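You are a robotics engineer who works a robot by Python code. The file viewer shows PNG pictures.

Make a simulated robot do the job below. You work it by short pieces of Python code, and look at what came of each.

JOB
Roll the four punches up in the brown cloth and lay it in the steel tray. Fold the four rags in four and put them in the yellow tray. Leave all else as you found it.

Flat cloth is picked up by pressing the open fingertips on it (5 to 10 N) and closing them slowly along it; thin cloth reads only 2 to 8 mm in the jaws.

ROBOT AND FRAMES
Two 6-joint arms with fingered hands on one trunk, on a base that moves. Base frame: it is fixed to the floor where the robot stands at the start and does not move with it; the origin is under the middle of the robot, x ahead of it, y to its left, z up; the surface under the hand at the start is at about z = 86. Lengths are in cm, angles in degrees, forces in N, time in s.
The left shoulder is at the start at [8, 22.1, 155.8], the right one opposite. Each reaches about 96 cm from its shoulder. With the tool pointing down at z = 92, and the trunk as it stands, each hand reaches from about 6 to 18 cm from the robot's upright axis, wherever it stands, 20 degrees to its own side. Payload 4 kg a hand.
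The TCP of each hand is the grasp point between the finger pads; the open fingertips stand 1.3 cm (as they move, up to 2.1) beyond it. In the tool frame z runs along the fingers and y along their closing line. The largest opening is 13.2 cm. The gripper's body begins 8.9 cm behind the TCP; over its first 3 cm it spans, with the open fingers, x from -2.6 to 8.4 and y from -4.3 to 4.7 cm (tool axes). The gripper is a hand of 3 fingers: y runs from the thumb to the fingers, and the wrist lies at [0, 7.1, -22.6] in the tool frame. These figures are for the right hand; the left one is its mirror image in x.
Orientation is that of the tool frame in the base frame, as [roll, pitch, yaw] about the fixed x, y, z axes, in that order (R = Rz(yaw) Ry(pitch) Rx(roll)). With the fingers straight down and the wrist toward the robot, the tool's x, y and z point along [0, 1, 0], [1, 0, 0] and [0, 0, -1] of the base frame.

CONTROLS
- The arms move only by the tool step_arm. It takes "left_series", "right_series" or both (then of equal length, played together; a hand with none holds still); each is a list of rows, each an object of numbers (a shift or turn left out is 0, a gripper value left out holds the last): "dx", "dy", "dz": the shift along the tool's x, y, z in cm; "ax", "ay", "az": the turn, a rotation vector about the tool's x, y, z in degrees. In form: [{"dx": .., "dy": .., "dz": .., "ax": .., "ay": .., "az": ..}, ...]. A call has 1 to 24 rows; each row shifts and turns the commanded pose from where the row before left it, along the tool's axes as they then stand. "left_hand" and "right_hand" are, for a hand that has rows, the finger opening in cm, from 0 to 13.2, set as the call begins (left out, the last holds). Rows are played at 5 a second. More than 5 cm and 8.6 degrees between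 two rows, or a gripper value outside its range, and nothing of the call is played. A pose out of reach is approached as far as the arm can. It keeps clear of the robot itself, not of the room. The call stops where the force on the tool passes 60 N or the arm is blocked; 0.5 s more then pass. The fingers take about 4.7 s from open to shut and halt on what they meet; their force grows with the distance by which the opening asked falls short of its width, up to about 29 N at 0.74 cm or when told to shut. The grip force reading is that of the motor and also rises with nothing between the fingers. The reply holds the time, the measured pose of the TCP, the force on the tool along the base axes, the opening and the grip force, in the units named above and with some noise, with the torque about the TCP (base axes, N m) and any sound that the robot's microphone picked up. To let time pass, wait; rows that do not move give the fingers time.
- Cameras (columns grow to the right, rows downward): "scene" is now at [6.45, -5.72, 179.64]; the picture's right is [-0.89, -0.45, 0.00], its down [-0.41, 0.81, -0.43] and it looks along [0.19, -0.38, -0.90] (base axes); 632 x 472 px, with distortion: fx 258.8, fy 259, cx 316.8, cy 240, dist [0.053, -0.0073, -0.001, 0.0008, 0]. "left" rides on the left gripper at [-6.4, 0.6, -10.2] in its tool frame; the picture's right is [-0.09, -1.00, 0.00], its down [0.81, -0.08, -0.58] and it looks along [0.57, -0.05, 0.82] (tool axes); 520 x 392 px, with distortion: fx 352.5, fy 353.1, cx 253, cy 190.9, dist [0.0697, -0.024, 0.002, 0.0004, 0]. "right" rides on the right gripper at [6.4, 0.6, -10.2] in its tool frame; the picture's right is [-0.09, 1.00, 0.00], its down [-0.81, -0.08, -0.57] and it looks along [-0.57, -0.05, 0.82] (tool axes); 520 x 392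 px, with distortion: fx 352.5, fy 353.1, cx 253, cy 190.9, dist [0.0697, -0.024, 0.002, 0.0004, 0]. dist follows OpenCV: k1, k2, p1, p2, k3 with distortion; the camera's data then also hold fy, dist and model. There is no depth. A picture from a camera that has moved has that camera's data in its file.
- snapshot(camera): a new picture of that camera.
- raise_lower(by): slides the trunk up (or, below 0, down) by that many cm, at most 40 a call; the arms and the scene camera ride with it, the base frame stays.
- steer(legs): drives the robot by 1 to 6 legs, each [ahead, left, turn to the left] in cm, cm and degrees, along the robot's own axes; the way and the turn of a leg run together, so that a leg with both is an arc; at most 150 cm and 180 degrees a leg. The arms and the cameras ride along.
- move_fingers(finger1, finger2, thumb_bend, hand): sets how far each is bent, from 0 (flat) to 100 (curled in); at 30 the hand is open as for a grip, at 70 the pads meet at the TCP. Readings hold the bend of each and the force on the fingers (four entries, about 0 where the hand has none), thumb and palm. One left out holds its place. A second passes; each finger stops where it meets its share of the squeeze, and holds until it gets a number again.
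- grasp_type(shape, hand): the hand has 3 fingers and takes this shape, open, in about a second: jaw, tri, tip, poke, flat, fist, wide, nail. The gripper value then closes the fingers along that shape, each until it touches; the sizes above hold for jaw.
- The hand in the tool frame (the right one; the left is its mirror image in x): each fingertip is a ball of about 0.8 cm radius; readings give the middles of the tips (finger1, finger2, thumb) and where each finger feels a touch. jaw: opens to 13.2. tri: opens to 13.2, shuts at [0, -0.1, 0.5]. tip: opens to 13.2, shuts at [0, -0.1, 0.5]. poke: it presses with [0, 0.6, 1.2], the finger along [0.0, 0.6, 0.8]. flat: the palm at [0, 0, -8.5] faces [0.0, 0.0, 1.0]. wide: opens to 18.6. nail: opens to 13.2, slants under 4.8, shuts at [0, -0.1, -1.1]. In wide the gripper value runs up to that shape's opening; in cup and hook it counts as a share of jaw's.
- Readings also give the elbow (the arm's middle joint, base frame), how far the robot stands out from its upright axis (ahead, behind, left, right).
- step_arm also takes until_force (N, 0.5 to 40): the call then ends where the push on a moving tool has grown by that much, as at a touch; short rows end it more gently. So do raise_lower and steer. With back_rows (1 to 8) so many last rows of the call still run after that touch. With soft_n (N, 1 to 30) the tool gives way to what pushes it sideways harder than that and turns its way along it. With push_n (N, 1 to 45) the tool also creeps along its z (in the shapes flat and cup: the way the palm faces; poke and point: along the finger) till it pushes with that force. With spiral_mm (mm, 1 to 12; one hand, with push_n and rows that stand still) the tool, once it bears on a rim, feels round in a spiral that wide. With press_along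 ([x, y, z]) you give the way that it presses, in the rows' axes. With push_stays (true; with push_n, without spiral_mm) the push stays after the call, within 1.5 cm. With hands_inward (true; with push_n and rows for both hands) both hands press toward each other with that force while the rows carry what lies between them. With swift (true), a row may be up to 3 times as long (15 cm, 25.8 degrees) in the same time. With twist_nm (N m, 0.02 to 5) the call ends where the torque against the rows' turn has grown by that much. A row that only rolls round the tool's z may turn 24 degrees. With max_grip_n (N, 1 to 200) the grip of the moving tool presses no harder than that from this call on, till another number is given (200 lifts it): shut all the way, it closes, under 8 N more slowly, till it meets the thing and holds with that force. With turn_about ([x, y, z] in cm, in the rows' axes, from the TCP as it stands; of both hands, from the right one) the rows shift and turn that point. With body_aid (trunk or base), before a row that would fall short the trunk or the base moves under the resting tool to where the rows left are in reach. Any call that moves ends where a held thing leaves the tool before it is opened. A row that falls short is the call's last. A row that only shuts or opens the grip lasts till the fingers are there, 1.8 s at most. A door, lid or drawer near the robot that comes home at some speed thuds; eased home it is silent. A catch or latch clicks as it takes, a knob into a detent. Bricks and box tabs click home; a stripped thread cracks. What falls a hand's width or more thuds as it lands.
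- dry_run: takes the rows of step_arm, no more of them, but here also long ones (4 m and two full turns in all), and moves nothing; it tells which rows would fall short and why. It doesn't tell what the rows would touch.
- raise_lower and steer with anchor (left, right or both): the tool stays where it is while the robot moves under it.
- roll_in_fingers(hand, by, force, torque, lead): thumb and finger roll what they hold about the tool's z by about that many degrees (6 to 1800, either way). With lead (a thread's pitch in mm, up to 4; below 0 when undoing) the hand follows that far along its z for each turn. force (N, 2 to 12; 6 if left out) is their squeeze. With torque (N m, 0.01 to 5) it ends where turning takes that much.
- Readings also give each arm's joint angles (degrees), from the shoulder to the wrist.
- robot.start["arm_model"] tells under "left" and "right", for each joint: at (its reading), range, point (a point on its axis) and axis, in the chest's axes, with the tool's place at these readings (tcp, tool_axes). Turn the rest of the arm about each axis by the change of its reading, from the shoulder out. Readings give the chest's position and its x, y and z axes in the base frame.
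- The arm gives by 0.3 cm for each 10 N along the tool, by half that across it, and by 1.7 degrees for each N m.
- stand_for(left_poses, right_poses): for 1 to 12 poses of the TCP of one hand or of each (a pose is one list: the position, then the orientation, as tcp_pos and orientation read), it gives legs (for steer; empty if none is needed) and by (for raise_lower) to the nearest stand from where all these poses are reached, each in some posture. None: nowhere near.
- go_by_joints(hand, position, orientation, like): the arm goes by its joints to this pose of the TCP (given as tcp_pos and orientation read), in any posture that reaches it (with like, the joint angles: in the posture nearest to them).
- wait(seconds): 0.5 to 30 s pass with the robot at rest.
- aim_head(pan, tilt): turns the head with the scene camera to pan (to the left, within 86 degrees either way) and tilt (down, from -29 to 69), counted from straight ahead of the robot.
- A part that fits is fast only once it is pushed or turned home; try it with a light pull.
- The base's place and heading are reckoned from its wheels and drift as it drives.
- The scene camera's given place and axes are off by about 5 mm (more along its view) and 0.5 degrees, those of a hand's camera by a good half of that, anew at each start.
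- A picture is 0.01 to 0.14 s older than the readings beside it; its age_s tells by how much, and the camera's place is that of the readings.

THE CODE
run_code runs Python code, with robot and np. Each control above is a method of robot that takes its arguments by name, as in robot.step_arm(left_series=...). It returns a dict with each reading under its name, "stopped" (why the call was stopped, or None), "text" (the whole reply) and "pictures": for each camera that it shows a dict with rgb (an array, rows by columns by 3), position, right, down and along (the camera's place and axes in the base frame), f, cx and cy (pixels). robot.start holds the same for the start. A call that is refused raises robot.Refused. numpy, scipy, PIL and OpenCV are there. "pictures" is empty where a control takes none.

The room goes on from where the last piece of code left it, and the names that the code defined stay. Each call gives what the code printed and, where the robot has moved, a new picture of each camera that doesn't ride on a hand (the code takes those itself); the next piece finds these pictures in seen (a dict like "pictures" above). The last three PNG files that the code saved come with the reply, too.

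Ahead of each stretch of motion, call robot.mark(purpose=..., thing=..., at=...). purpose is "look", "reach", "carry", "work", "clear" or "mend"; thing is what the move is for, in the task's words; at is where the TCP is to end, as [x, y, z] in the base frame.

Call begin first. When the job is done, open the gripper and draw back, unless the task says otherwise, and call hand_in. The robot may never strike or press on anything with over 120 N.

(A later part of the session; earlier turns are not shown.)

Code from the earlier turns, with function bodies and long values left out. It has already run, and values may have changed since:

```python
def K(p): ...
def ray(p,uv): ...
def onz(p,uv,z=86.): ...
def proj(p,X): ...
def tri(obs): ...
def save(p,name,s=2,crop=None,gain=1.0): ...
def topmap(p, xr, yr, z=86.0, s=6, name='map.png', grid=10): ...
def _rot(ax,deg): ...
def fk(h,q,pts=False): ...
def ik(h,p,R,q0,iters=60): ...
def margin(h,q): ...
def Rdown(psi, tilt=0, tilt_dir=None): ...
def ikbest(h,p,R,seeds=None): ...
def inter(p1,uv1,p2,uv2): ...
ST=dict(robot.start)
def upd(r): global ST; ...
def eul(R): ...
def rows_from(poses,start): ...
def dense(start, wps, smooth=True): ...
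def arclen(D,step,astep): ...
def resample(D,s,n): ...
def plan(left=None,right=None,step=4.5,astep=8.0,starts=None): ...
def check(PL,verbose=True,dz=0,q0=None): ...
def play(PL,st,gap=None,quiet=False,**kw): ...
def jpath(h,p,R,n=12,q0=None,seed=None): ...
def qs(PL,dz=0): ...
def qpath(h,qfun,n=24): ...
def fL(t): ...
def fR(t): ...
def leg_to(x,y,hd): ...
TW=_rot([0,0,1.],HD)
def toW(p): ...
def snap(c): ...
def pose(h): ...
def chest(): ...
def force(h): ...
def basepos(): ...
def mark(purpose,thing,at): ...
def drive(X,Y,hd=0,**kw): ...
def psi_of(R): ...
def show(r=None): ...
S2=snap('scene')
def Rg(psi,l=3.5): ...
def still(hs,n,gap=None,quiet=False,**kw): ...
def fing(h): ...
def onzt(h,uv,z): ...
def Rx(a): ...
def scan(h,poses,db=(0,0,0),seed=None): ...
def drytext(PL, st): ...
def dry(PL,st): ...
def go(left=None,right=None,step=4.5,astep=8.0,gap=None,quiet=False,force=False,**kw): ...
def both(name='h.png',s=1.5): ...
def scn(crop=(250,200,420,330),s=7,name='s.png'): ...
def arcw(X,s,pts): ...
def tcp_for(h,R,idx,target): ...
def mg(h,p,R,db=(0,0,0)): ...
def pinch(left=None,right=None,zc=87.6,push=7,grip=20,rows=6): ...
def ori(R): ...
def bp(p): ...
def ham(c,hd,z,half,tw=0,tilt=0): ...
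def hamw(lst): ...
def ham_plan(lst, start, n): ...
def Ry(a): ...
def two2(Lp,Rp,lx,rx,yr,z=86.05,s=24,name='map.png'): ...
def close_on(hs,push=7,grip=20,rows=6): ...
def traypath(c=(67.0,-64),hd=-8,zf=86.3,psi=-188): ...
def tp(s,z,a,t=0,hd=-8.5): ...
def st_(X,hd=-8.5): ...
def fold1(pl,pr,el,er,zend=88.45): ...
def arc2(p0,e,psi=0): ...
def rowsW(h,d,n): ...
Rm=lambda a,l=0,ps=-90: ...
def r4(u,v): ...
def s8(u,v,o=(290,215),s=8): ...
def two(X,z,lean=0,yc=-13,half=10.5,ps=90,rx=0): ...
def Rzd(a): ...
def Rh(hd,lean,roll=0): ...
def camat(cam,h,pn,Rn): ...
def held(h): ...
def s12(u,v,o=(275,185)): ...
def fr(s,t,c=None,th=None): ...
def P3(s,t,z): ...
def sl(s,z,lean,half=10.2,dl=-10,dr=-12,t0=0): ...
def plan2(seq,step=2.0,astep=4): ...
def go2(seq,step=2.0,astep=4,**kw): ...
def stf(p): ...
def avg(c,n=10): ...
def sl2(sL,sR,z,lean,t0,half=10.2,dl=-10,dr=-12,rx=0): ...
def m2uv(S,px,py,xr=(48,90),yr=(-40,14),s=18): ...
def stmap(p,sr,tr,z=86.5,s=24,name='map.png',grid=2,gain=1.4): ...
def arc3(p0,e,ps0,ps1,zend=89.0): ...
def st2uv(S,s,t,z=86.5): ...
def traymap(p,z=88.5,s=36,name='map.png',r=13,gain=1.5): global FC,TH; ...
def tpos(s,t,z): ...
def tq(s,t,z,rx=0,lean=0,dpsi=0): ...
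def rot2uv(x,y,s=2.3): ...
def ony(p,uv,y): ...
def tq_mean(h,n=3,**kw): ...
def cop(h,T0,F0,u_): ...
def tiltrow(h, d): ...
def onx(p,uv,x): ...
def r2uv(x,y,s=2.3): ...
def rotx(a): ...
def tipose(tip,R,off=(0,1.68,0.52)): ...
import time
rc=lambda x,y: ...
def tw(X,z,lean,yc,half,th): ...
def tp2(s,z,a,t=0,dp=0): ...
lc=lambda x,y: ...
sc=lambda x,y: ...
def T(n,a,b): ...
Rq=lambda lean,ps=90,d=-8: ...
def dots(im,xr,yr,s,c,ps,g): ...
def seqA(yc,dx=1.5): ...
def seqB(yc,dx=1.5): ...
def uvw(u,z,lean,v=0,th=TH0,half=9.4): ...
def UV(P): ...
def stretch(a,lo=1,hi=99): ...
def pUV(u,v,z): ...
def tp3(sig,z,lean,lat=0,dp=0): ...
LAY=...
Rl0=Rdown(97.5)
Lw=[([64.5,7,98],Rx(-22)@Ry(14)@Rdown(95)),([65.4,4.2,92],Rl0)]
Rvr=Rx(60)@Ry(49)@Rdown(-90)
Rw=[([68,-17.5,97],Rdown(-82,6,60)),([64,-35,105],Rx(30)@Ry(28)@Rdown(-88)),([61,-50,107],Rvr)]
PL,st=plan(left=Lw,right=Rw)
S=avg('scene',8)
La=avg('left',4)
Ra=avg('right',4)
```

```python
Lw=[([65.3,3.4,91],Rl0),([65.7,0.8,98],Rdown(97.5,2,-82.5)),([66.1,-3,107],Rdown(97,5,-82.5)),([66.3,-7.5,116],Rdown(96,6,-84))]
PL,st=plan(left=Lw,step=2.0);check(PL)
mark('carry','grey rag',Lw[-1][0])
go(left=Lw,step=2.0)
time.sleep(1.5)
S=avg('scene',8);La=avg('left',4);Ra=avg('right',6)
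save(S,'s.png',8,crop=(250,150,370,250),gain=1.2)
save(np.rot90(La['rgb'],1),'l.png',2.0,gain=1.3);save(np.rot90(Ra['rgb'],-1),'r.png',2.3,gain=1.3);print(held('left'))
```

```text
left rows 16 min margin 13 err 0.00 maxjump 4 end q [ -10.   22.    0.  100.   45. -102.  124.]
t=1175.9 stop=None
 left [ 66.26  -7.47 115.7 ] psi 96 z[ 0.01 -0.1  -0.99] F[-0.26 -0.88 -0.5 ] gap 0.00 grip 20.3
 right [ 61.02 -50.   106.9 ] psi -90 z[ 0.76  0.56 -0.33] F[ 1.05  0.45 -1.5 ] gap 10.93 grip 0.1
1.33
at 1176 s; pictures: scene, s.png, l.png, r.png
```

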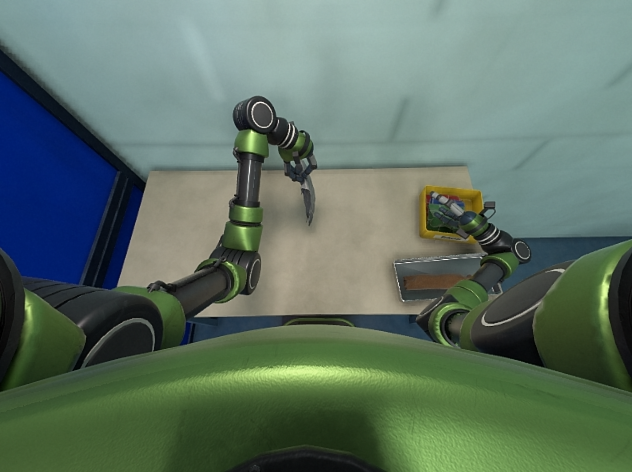

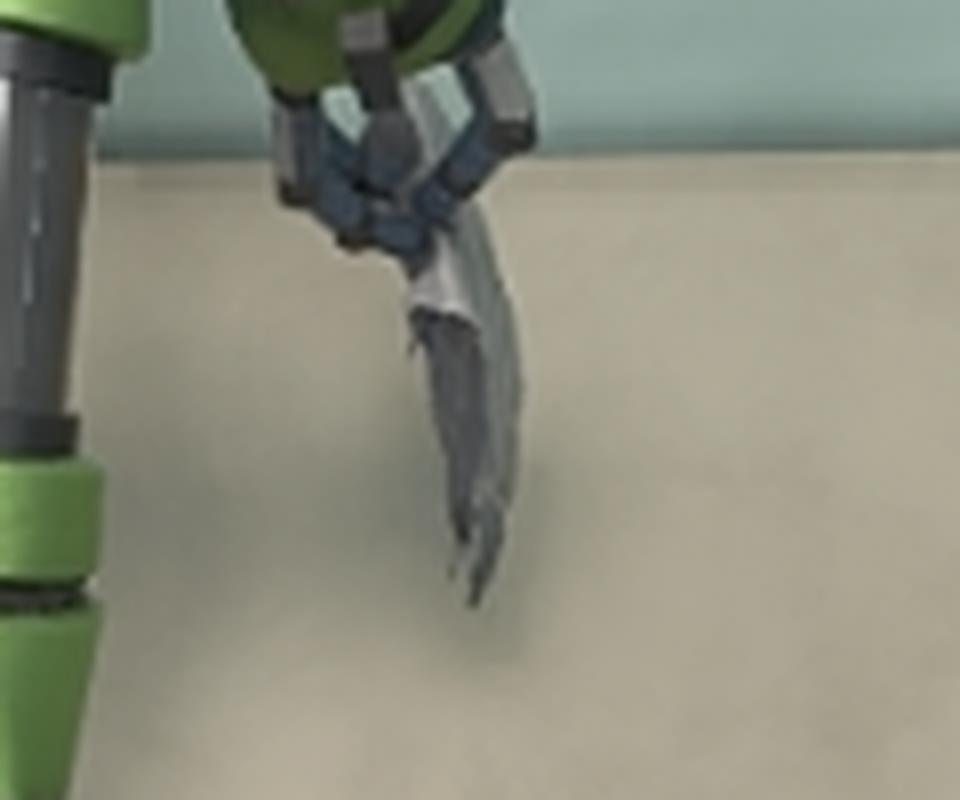

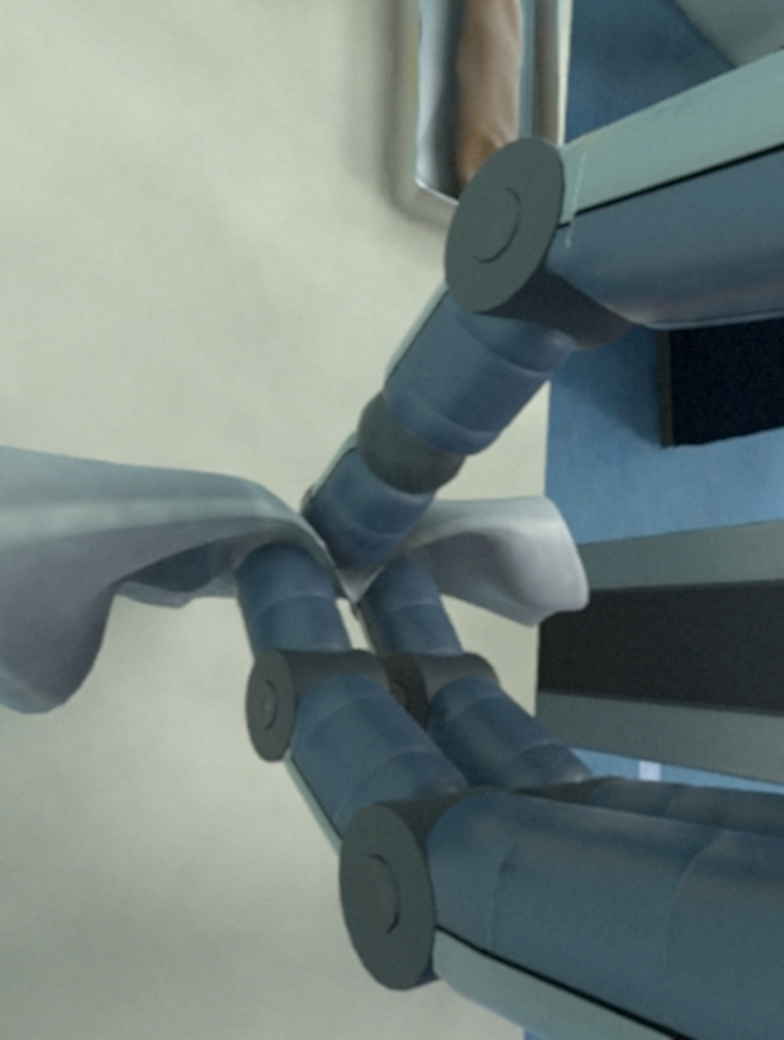

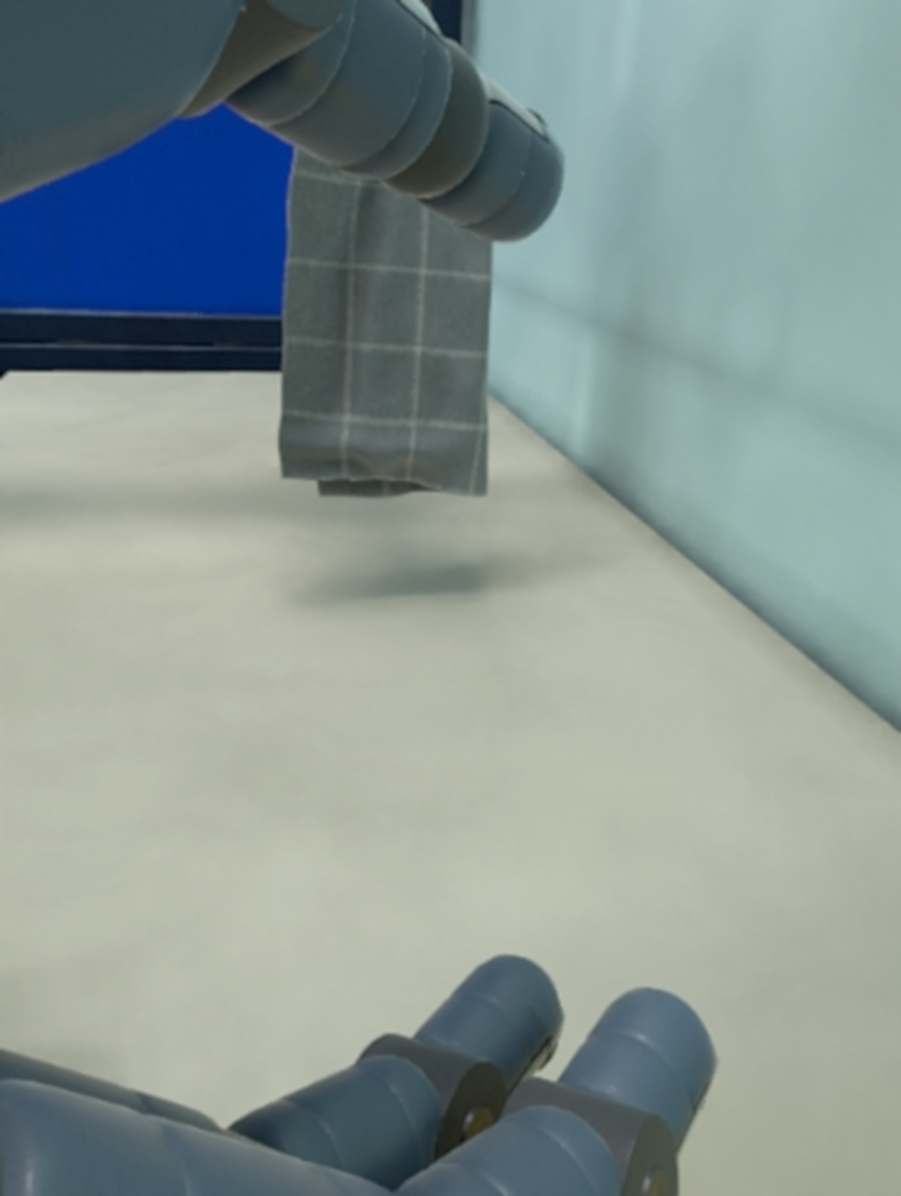

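```python
Ra=avg('right',12);S=avg('scene',12)
save(stretch(np.rot90(Ra['rgb'],-1)[60:230,105:235]),'r.png',6.5)
save(stretch(S['rgb'][185:235,290:330]),'s.png',20)
print(onx(Ra,r2uv(282,476),61),ony(Ra,r2uv(282,476),-9),ony(Ra,r2uv(486,494),-9),ony(Ra,r2uv(319,494),-8))
```

```text
[61.   21.67 83.83] [59.68 -9.   94.43] [73.52 -9.   92.65] [62.08 -8.   92.74]
at 1176 s; pictures: r.png, s.png
```

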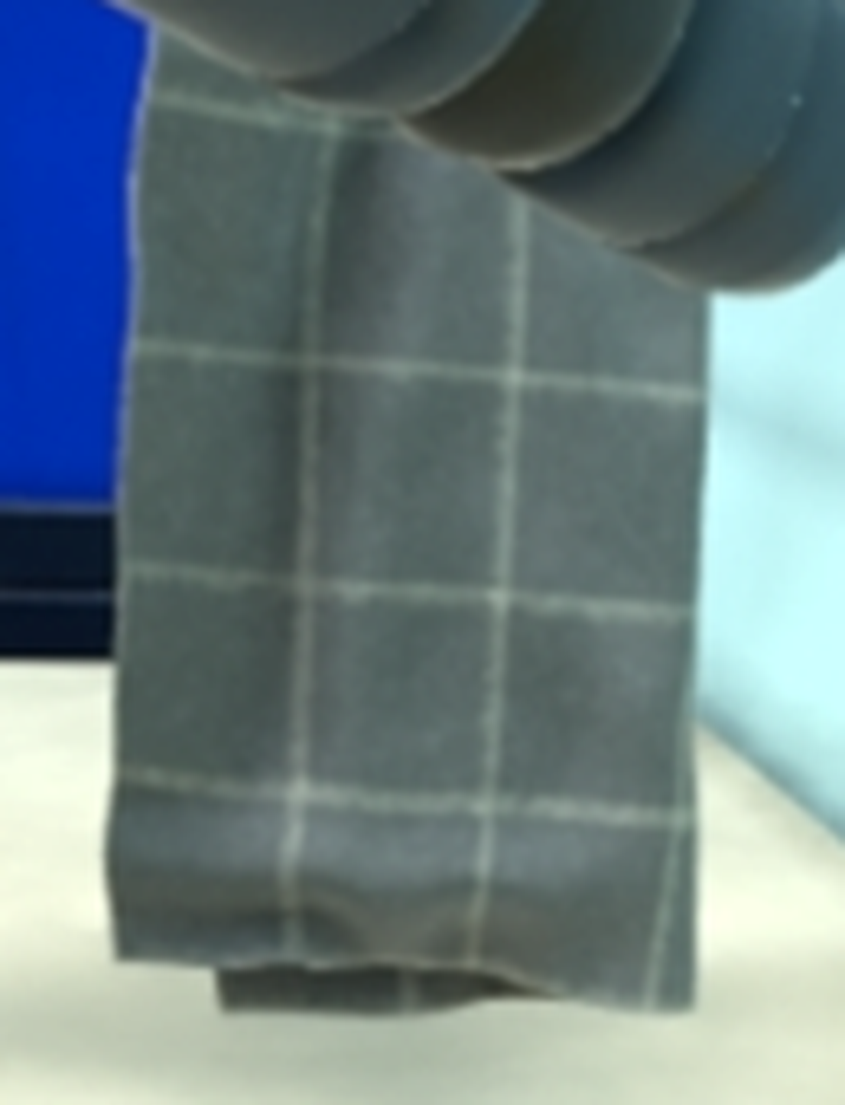

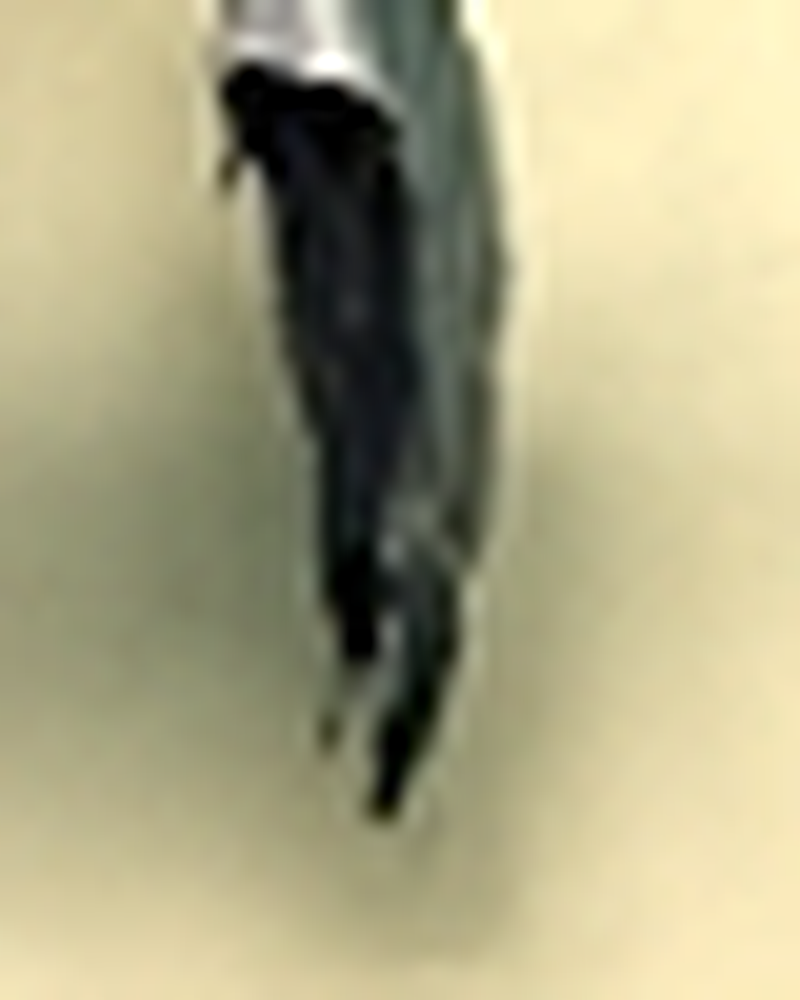

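```python
P0,R0_=pose('left')
def z2r(x,y): return r2uv((105+x/6.5)*2.3,(60+y/6.5)*2.3)
for nm,s_,r_ in (('top near',(380,818),(116,960)),('low near',(327,745),(222,1008))):
    X,e=tri([(S,(290+s_[0]/20-0.5,185+s_[1]/20-0.5)),(Ra,z2r(*r_))]);print(nm,np.round(X,2),np.round(e,2),np.round(X-P0,2))
for Y in (-7,-8,-9,-10):
    X=ony(Ra,z2r(692,1010),Y);uv=proj(S,X)[0];print(Y,np.round(X,2),np.round((uv-[290,185]+0.5)*20))
for r_ in [(120,775),(125,570),(132,345),(150,95),(695,822),(697,612),(705,397)]:
    print(r_,np.round(ony(Ra,z2r(*r_),-10),2))
print(P0)
```

```text
top near [59.47 -8.68 94.07] [0.29 0.29] [ -6.79  -1.21 -21.63]
low near [61.86 -7.6  92.36] [0.37 0.37] [ -4.4   -0.13 -23.34]
-7 [74.18 -7.   91.78] [309. 171.]
-8 [73.87 -8.   92.16] [359. 175.]
-9 [73.56 -9.   92.54] [409. 178.]
-10 [ 73.24 -10.    92.92] [460. 182.]
(120, 775) [ 59.96 -10.    98.85]
(125, 570) [ 60.28 -10.   103.14]
(132, 345) [ 60.64 -10.   107.46]
(150, 95) [ 61.21 -10.   111.86]
(695, 822) [ 73.   -10.    97.59]
(697, 612) [ 72.72 -10.   102.37]
(705, 397) [ 72.59 -10.   106.83]
[ 66.26  -7.47 115.7 ]
at 1176 s; pictures: none, as the robot has not moved
```

```python
La=avg('left',4)
for l in ((672,0),(745,65),(784,60),(600,5),(600,320),(668,330),(668,445),(784,432)):
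    print(l,np.round(onz(La,rot2uv(*l,s=2.0),0.)))
save(np.rot90(La['rgb'],1)[0:300,250:392],'l.png',3.5,gain=1.6)
print(ST['stands out'],TW.T@np.array(ST['right_elbow']))
print([ (n_,np.round(globals()[n_]['along'],2),np.round(globals()[n_]['position'])) for n_ in ('S0','S1','S2','S3','L0','R0','L2','R2') if isinstance(globals().get(n_),dict)])
```

```text
(672, 0) [-113. -243.    0.]
(745, 65) [-161. -248.    0.]
(784, 60) [-190. -269.    0.]
(600, 5) [ -77. -215.    0.]
(600, 320) [ -85. -114.    0.]
(668, 330) [-119. -123.    0.]
(668, 445) [-121.  -85.    0.]
(784, 432) [-193. -110.    0.]
[65.0, 29.0, 30.0, 61.0] [ 23.34 -40.61 119.2 ]
[('S0', array([ 0.37, -0.  , -0.93]), array([ 19., -12., 179.])), ('S2', array([ 0.57, -0.01, -0.82]), array([  3., -13., 181.])), ('S3', array([ 0.37,  0.  , -0.93]), array([ 22., -22., 179.])), ('L0', array([-0.05,  0.58, -0.82]), array([ 58., -16.,  98.])), ('R0', array([-0.08, -0.57, -0.82]), array([46., -3., 98.])), ('L2', array([ 0.02,  0.58, -0.82]), array([ 42., -17., 100.]))]
at 1176 s; pictures: l.png
```

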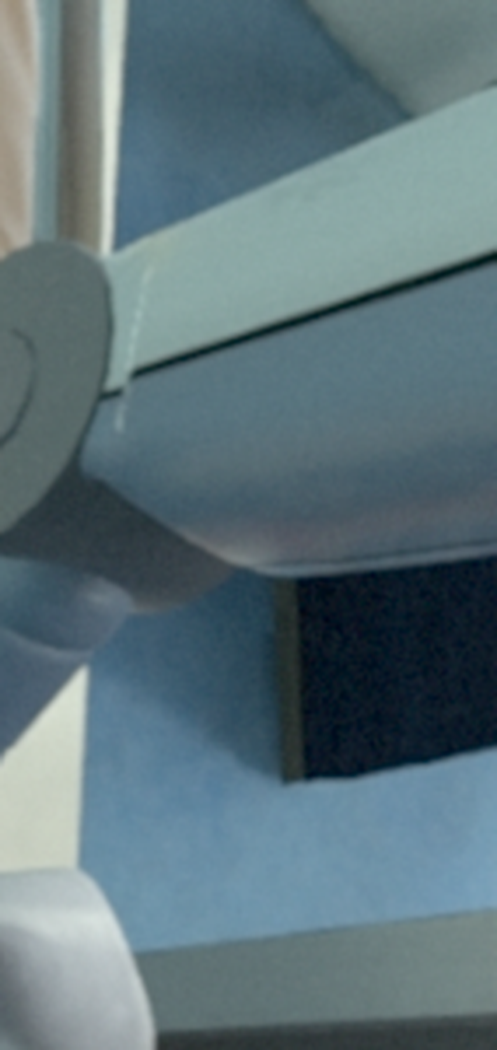

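```python
pics={n_:v_ for n_,v_ in list(globals().items()) if isinstance(v_,dict) and 'rgb' in v_ and 'position' in v_ and v_['rgb'].shape[1]==632}
for n_,v_ in pics.items(): print(n_,np.round(v_['position']),np.round(v_['along'],2))
save(S2,'s2.png',2,gain=1.6)
save(robot.start['pictures']['scene'],'s0.png',2,gain=1.6)
save(S,'s.png',4,crop=(250,270,632,400),gain=1.8)
```

```text
S0 [ 19. -12. 179.] [ 0.37 -0.   -0.93]
S2 [  3. -13. 181.] [ 0.57 -0.01 -0.82]
S3 [ 22. -22. 179.] [ 0.37  0.   -0.93]
S [ 19. -12. 179.] [ 0.37  0.   -0.93]
S41 [ 15. -33. 179.] [ 0.37  0.   -0.93]
S45 [ 15. -33. 179.] [ 0.37  0.   -0.93]
S46 [ 15. -33. 179.] [ 0.37  0.   -0.93]
S48 [ 18.   5. 179.] [ 0.37  0.   -0.93]
Sa [ 19. -12. 179.] [ 0.37 -0.   -0.93]
S0g [ 19. -12. 179.] [ 0.37  0.   -0.93]
at 1176 s; pictures: s2.png, s0.png, s.png
```

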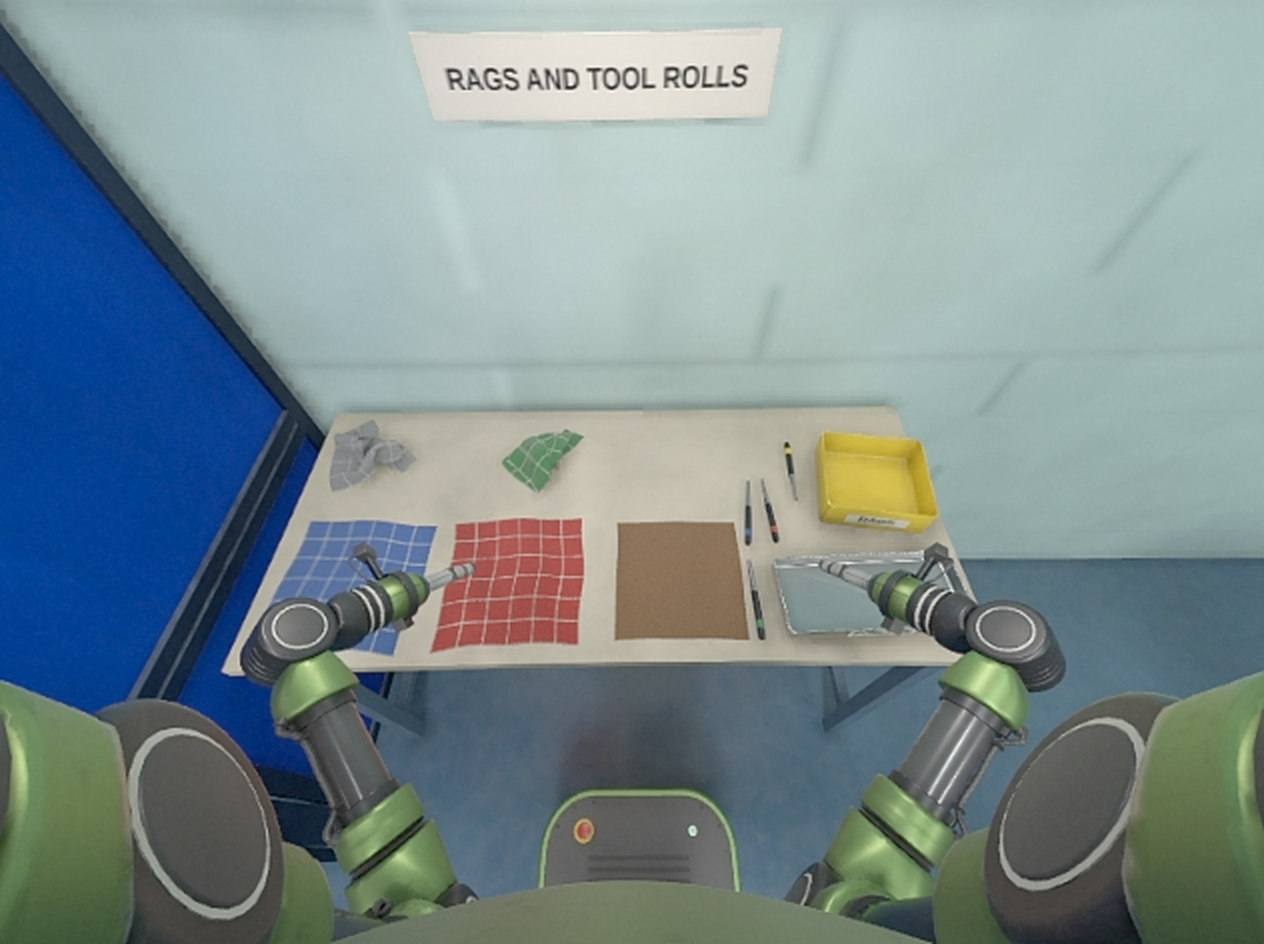

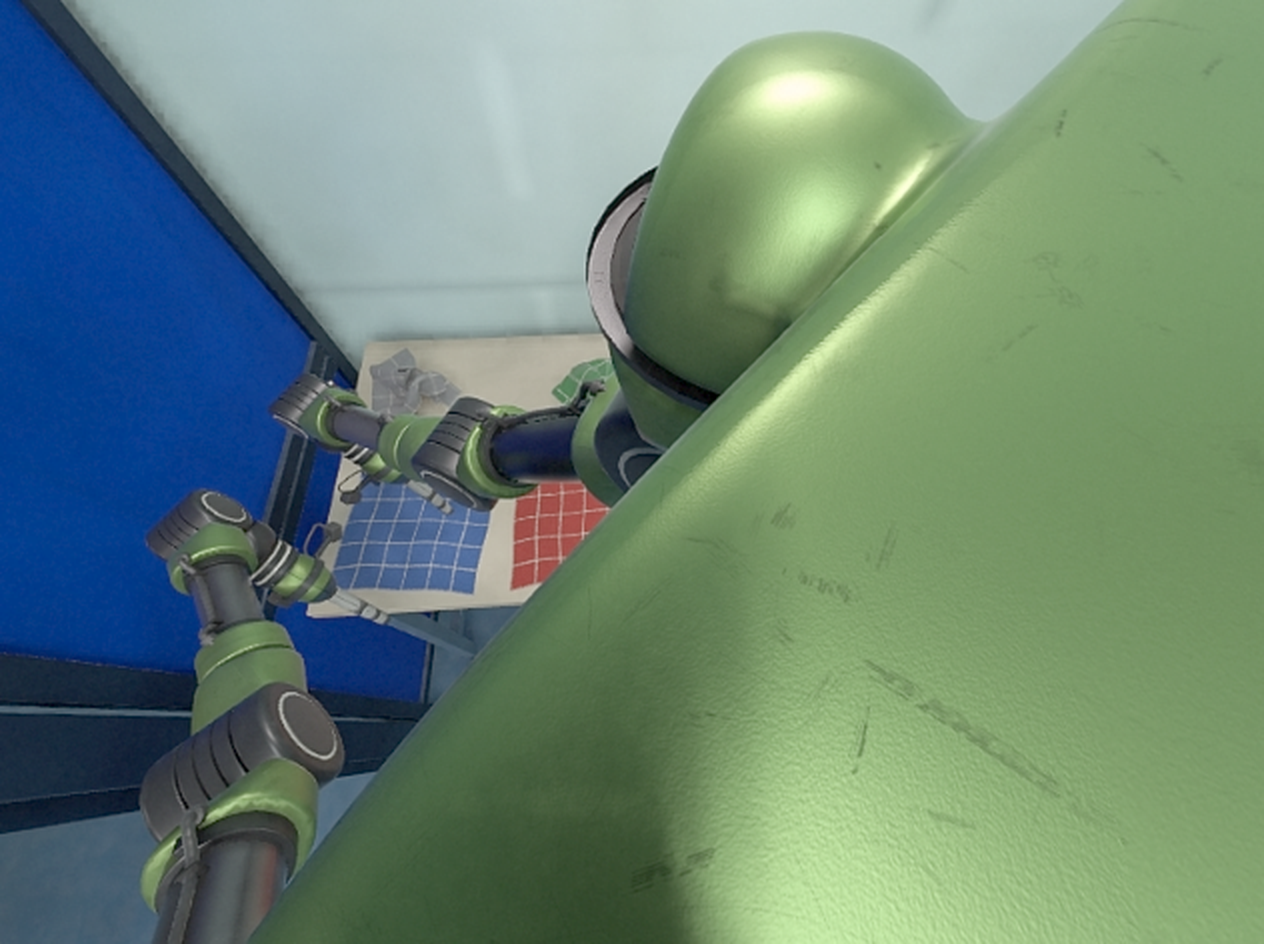

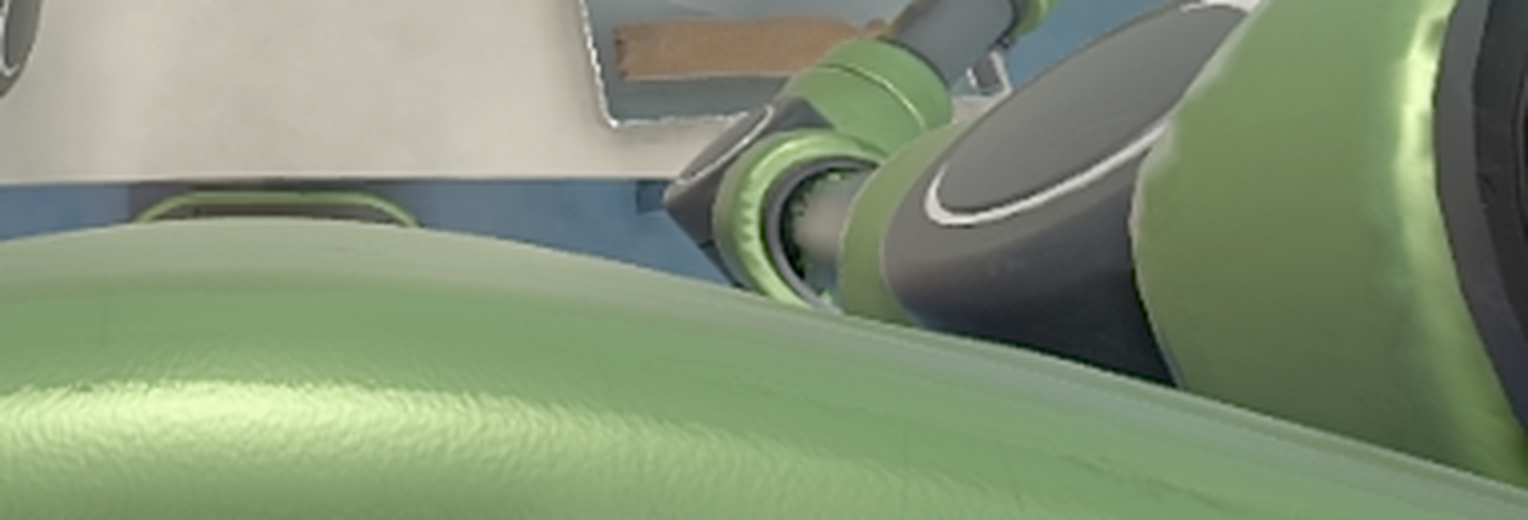

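```python
print('leg',[np.round(onz(S2,np.array(u_)/2,0.),1) for u_ in ((824,731),(826,716),(834,728))],np.round(onz(S,(250+638/4,270+213/4),0.),1))
print('S2 cam',S2['position'])
for z in (15,20,25,30,35):
    print(z,[np.round(onz(S2,np.array(u_)/2,z)[:2]-np.array(S2['position'][:2]),1) for u_ in ((640,789),(695,791),(722,808),(734,835),(739,885),(541,885))],np.round(onz(S,(250+275/4,270+191/4),z)[:2],1))
save(S2,'s2.png',6,crop=(260,320,480,450),gain=1.8)
```

```text
leg [array([ 32.4, -72.9,   0. ]), array([ 36.7, -74.5,   0. ]), array([ 33.2, -76.2,   0. ])] [ 32.8 -72.4   0. ]
S2 cam [  2.66 -12.71 180.82]
15 [array([13.4, -1.9]), array([ 12.8, -16.8]), array([  9. , -23.7]), array([  3.2, -26.1]), array([ -6.7, -26. ]), array([-6.1, 23.1])] [ 34.2 -13. ]
20 [array([13. , -1.8]), array([ 12.4, -16.3]), array([  8.7, -23. ]), array([  3.1, -25.3]), array([ -6.5, -25.2]), array([-6. , 22.4])] [ 33.8 -12.9]
25 [array([12.6, -1.8]), array([ 12. , -15.8]), array([  8.4, -22.3]), array([  3. , -24.5]), array([ -6.3, -24.4]), array([-5.8, 21.7])] [ 33.3 -12.9]
30 [array([12.2, -1.7]), array([ 11.6, -15.3]), array([  8.1, -21.5]), array([  2.9, -23.7]), array([ -6.1, -23.6]), array([-5.6, 21. ])] [ 32.9 -12.9]
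35 [array([11.8, -1.6]), array([ 11.3, -14.8]), array([  7.9, -20.8]), array([  2.8, -23. ]), array([ -5.9, -22.9]), array([-5.4, 20.3])] [ 32.4 -12.8]
at 1176 s; pictures: s2.png
```

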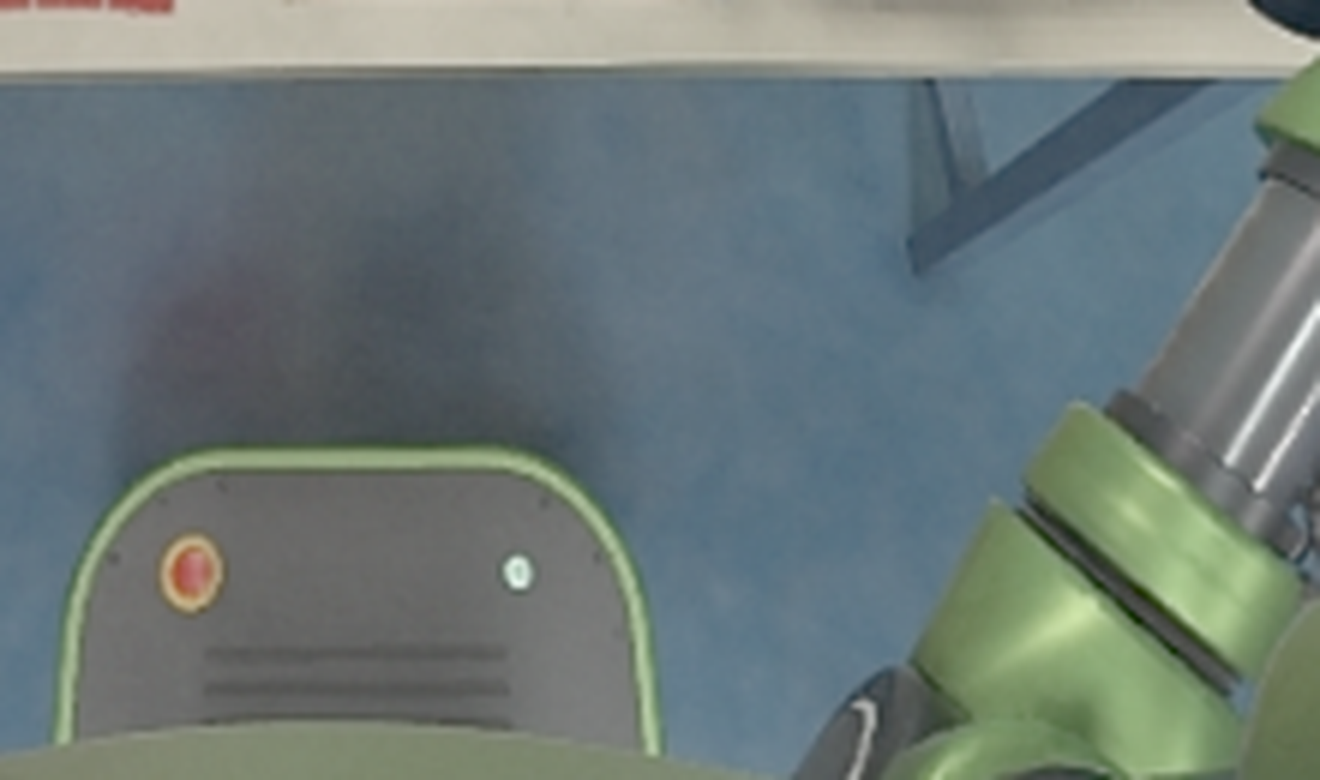

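```python
c,C=chest();b0=basepos()
def virt(Xb,Yb,hd):
    Rz_=Rzd(hd-b0[2]);return np.array([Xb,Yb,0])+Rz_@(c-np.array([b0[0],b0[1],0])),Rz_@C
for B_ in ((9,-46,-10),(8.5,-46,-10),(9,-45,-12),(8,-47,-10)):
    cc,CC=virt(*B_);q=np.array([-10,30,0,70,40,-95,90.]);out=[]
    for w in LAY:
        p,R=tp3(*w,lat=-0.5,dp=4);q,e=ik('left',CC.T@(np.array(p)-cc),CC.T@R,q);out.append((round(margin('left',q)),round(e,1)))
    print(B_,out,np.round(q))
PL,st=plan(left=[([66.3,-7.5,119.8],pose('left')[1])],step=2);check(PL);print(drytext(PL,st))
```

```text
(9, -46, -10) [(16, 0.0), (16, 0.0), (16, 0.0), (18, 0.0), (23, 0.0), (28, 0.0), (36, 0.0), (42, 0.0), (44, 0.0), (43, 0.0), (43, 0.0), (44, 0.0), (45, 0.0)] [-28.  34.   0.  48.  20. -70. 118.]
(8.5, -46, -10) [(16, 0.0), (16, 0.0), (16, 0.0), (18, 0.0), (23, 0.0), (29, 0.0), (36, 0.0), (43, 0.0), (44, 0.0), (43, 0.0), (43, 0.0), (44, 0.0), (44, 0.0)] [-27.  35.   0.  46.  21. -70. 117.]
(9, -45, -12) [(16, 0.0), (16, 0.0), (16, 0.0), (18, 0.0), (23, 0.0), (29, 0.0), (36, 0.0), (43, 0.0), (44, 0.0), (43, 0.0), (43, 0.0), (44, 0.0), (45, 0.0)] [-27.  34.   0.  49.  20. -70. 119.]
(8, -47, -10) [(15, 0.0), (15, 0.0), (16, 0.0), (18, 0.0), (22, 0.0), (28, 0.0), (35, 0.0), (42, 0.0), (44, 0.0), (43, 0.0), (42, 0.0), (43, 0.0), (45, 0.0)] [-26.  35.   0.  47.  21. -70. 117.]
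left rows 3 min margin 9 err 0.02 maxjump 1 end q [ -10.   25.    0.  103.   46. -106.  128.]
every row is in reach
at 1176 s; pictures: scene
```

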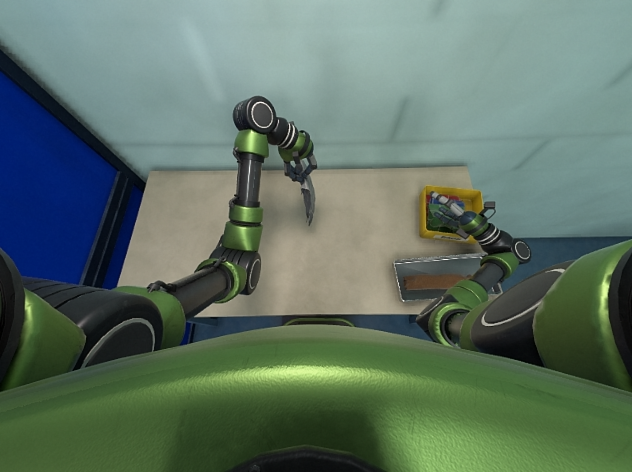

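```python
mark('carry','grey rag',[64.4,-50.7,119.8])
go(left=[([66.3,-7.5,119.8],pose('left')[1])],step=2,quiet=True)
r=drive(8.5,-44.5,-11);show()
time.sleep(2.0)
S=avg('scene',10);La=avg('left',4);Ra=avg('right',6)
save(S,'s.png',6,crop=(250,130,430,290),gain=1.2)
save(np.rot90(La['rgb'],1),'l.png',2.0,gain=1.3);save(np.rot90(Ra['rgb'],-1),'r.png',2.3,gain=1.3);print(held('left'))
```

```text
base [  8.32 -43.84 -10.7 ] None
t=1180.7 stop=None
 left [ 64.38 -50.44 119.8 ] psi 85 z[-0.01 -0.1  -0.99] F[ 0.07 -0.5   0.4 ] gap 0.00 grip 20.0
 right [ 51.05 -91.15 106.92] psi -102 z[ 0.85  0.41 -0.33] F[ 0.77  0.15 -1.7 ] gap 10.93 grip 0.0
1.26
at 1183 s; pictures: scene, s.png, l.png, r.png
```

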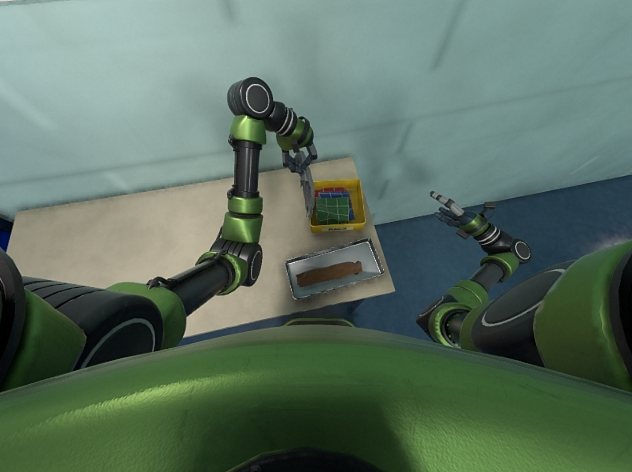

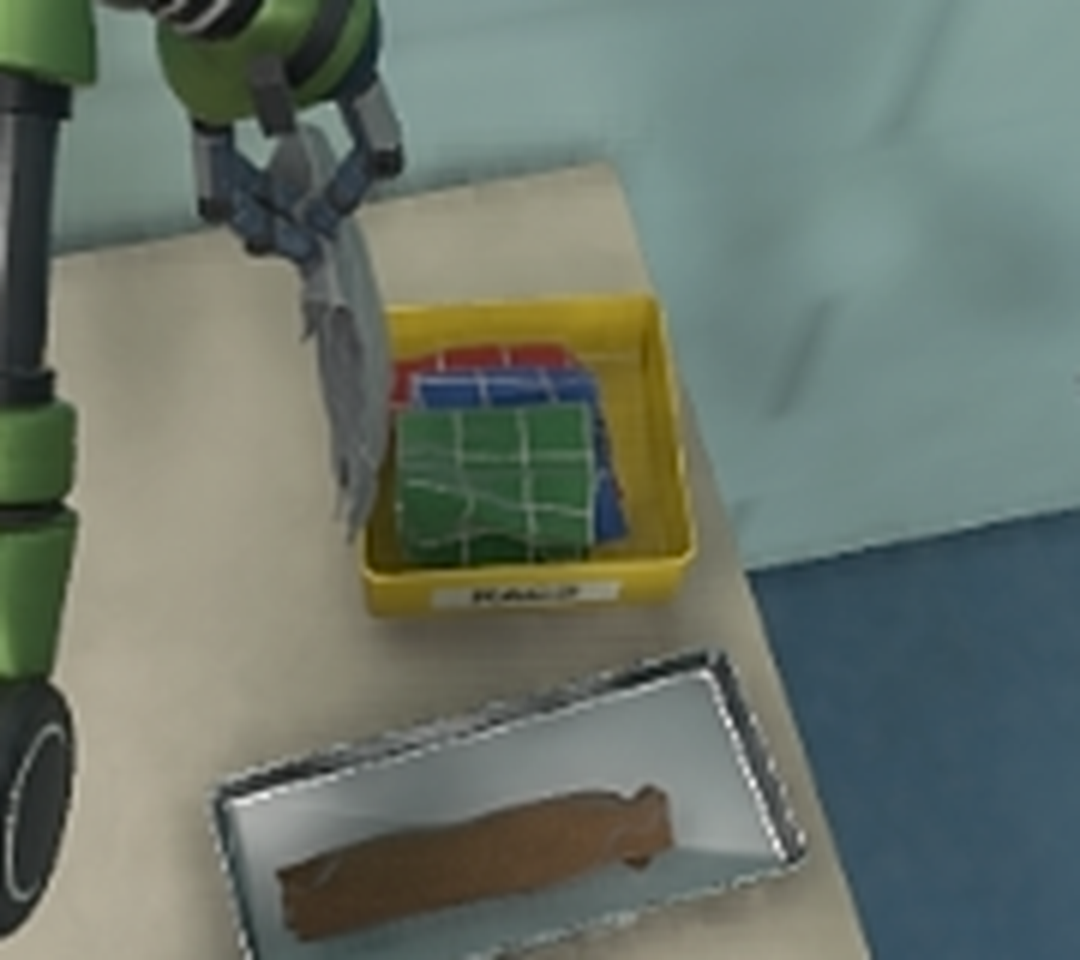

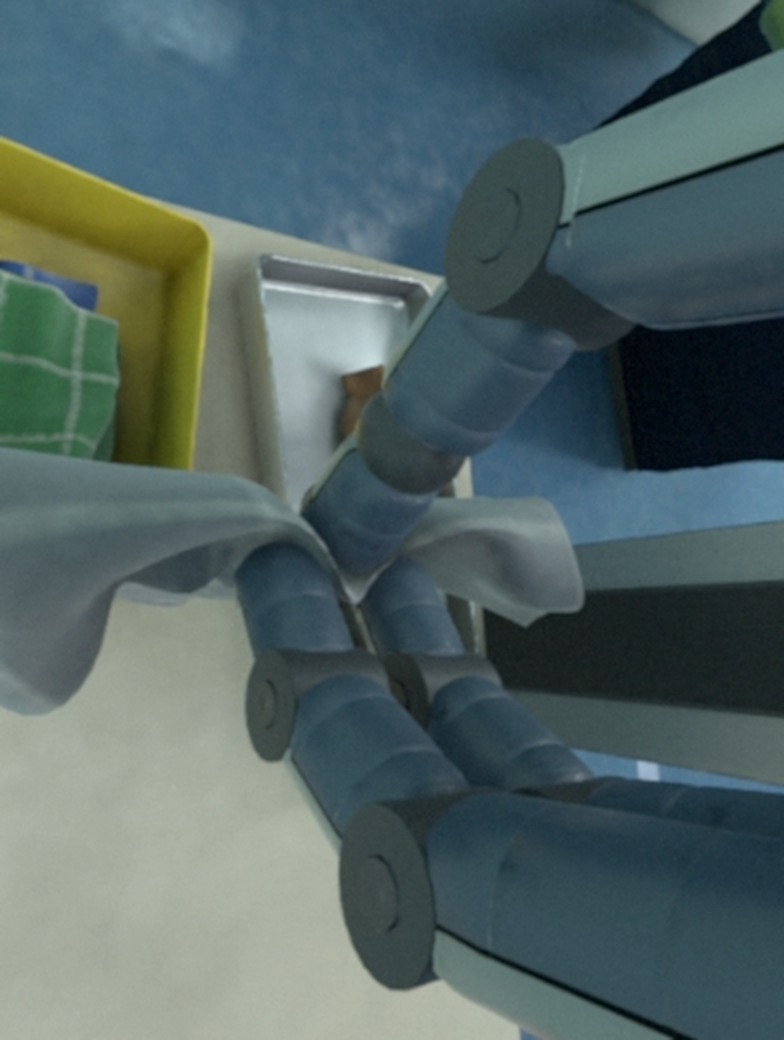

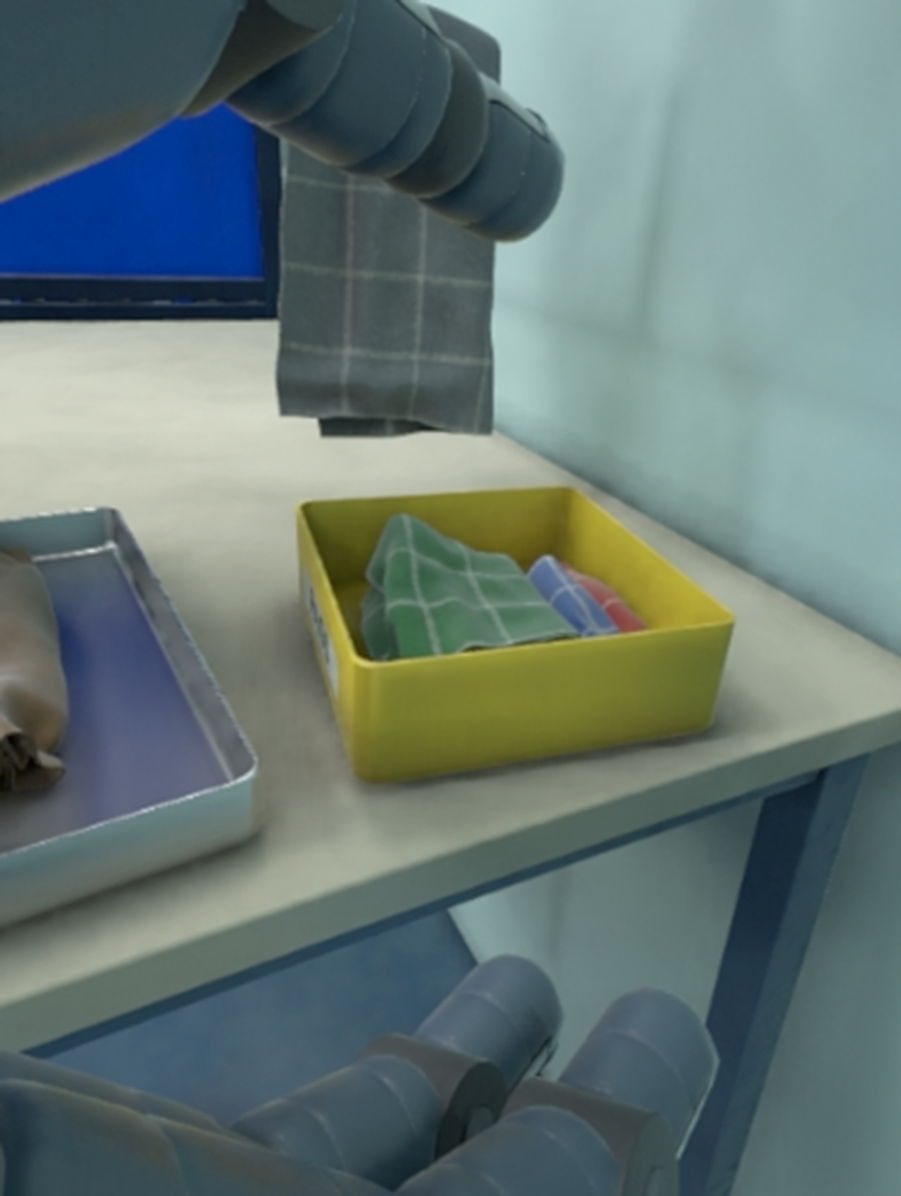

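```python
def sc2(x,y): return (250+x/6-0.5,130+y/6-0.5)
Q={}
for nm,s_,r_ in (('rim NL',(365,578),(298,505)),('rim NR',(693,559),(358,664)),('rim FR',(657,295),(735,620))):
    X,e=tri([(S,sc2(*s_)),(Ra,r2uv(*r_))]);Q[nm]=X;print(nm,np.round(X,2),np.round(e,2))
print('FL',np.round(onz(Ra,r2uv(574,486),93),2))
for nm,s_ in (('NL',(365,578)),('NR',(693,559)),('FR',(657,295))): print(nm,np.round(onz(S,sc2(*s_),93),2))
Ra=avg('right',12);S=avg('scene',16)
save(stretch(np.rot90(Ra['rgb'],-1)[200:300,140:300]),'r.png',7)
save(stretch(S['rgb'][175:235,305:370]),'s.png',16)
```

```text
rim NL [ 58.1  -51.1   92.31] [0.4 0.4]
rim NR [ 55.36 -71.24  92.51] [0.31 0.31]
rim FR [ 74.68 -73.95  92.45] [0.37 0.37]
FL [ 77.59 -54.7   93.  ]
NL [ 57.34 -51.02  93.  ]
NR [ 54.81 -71.05  93.  ]
FR [ 73.9  -73.57  93.  ]
at 1183 s; pictures: r.png, s.png
```

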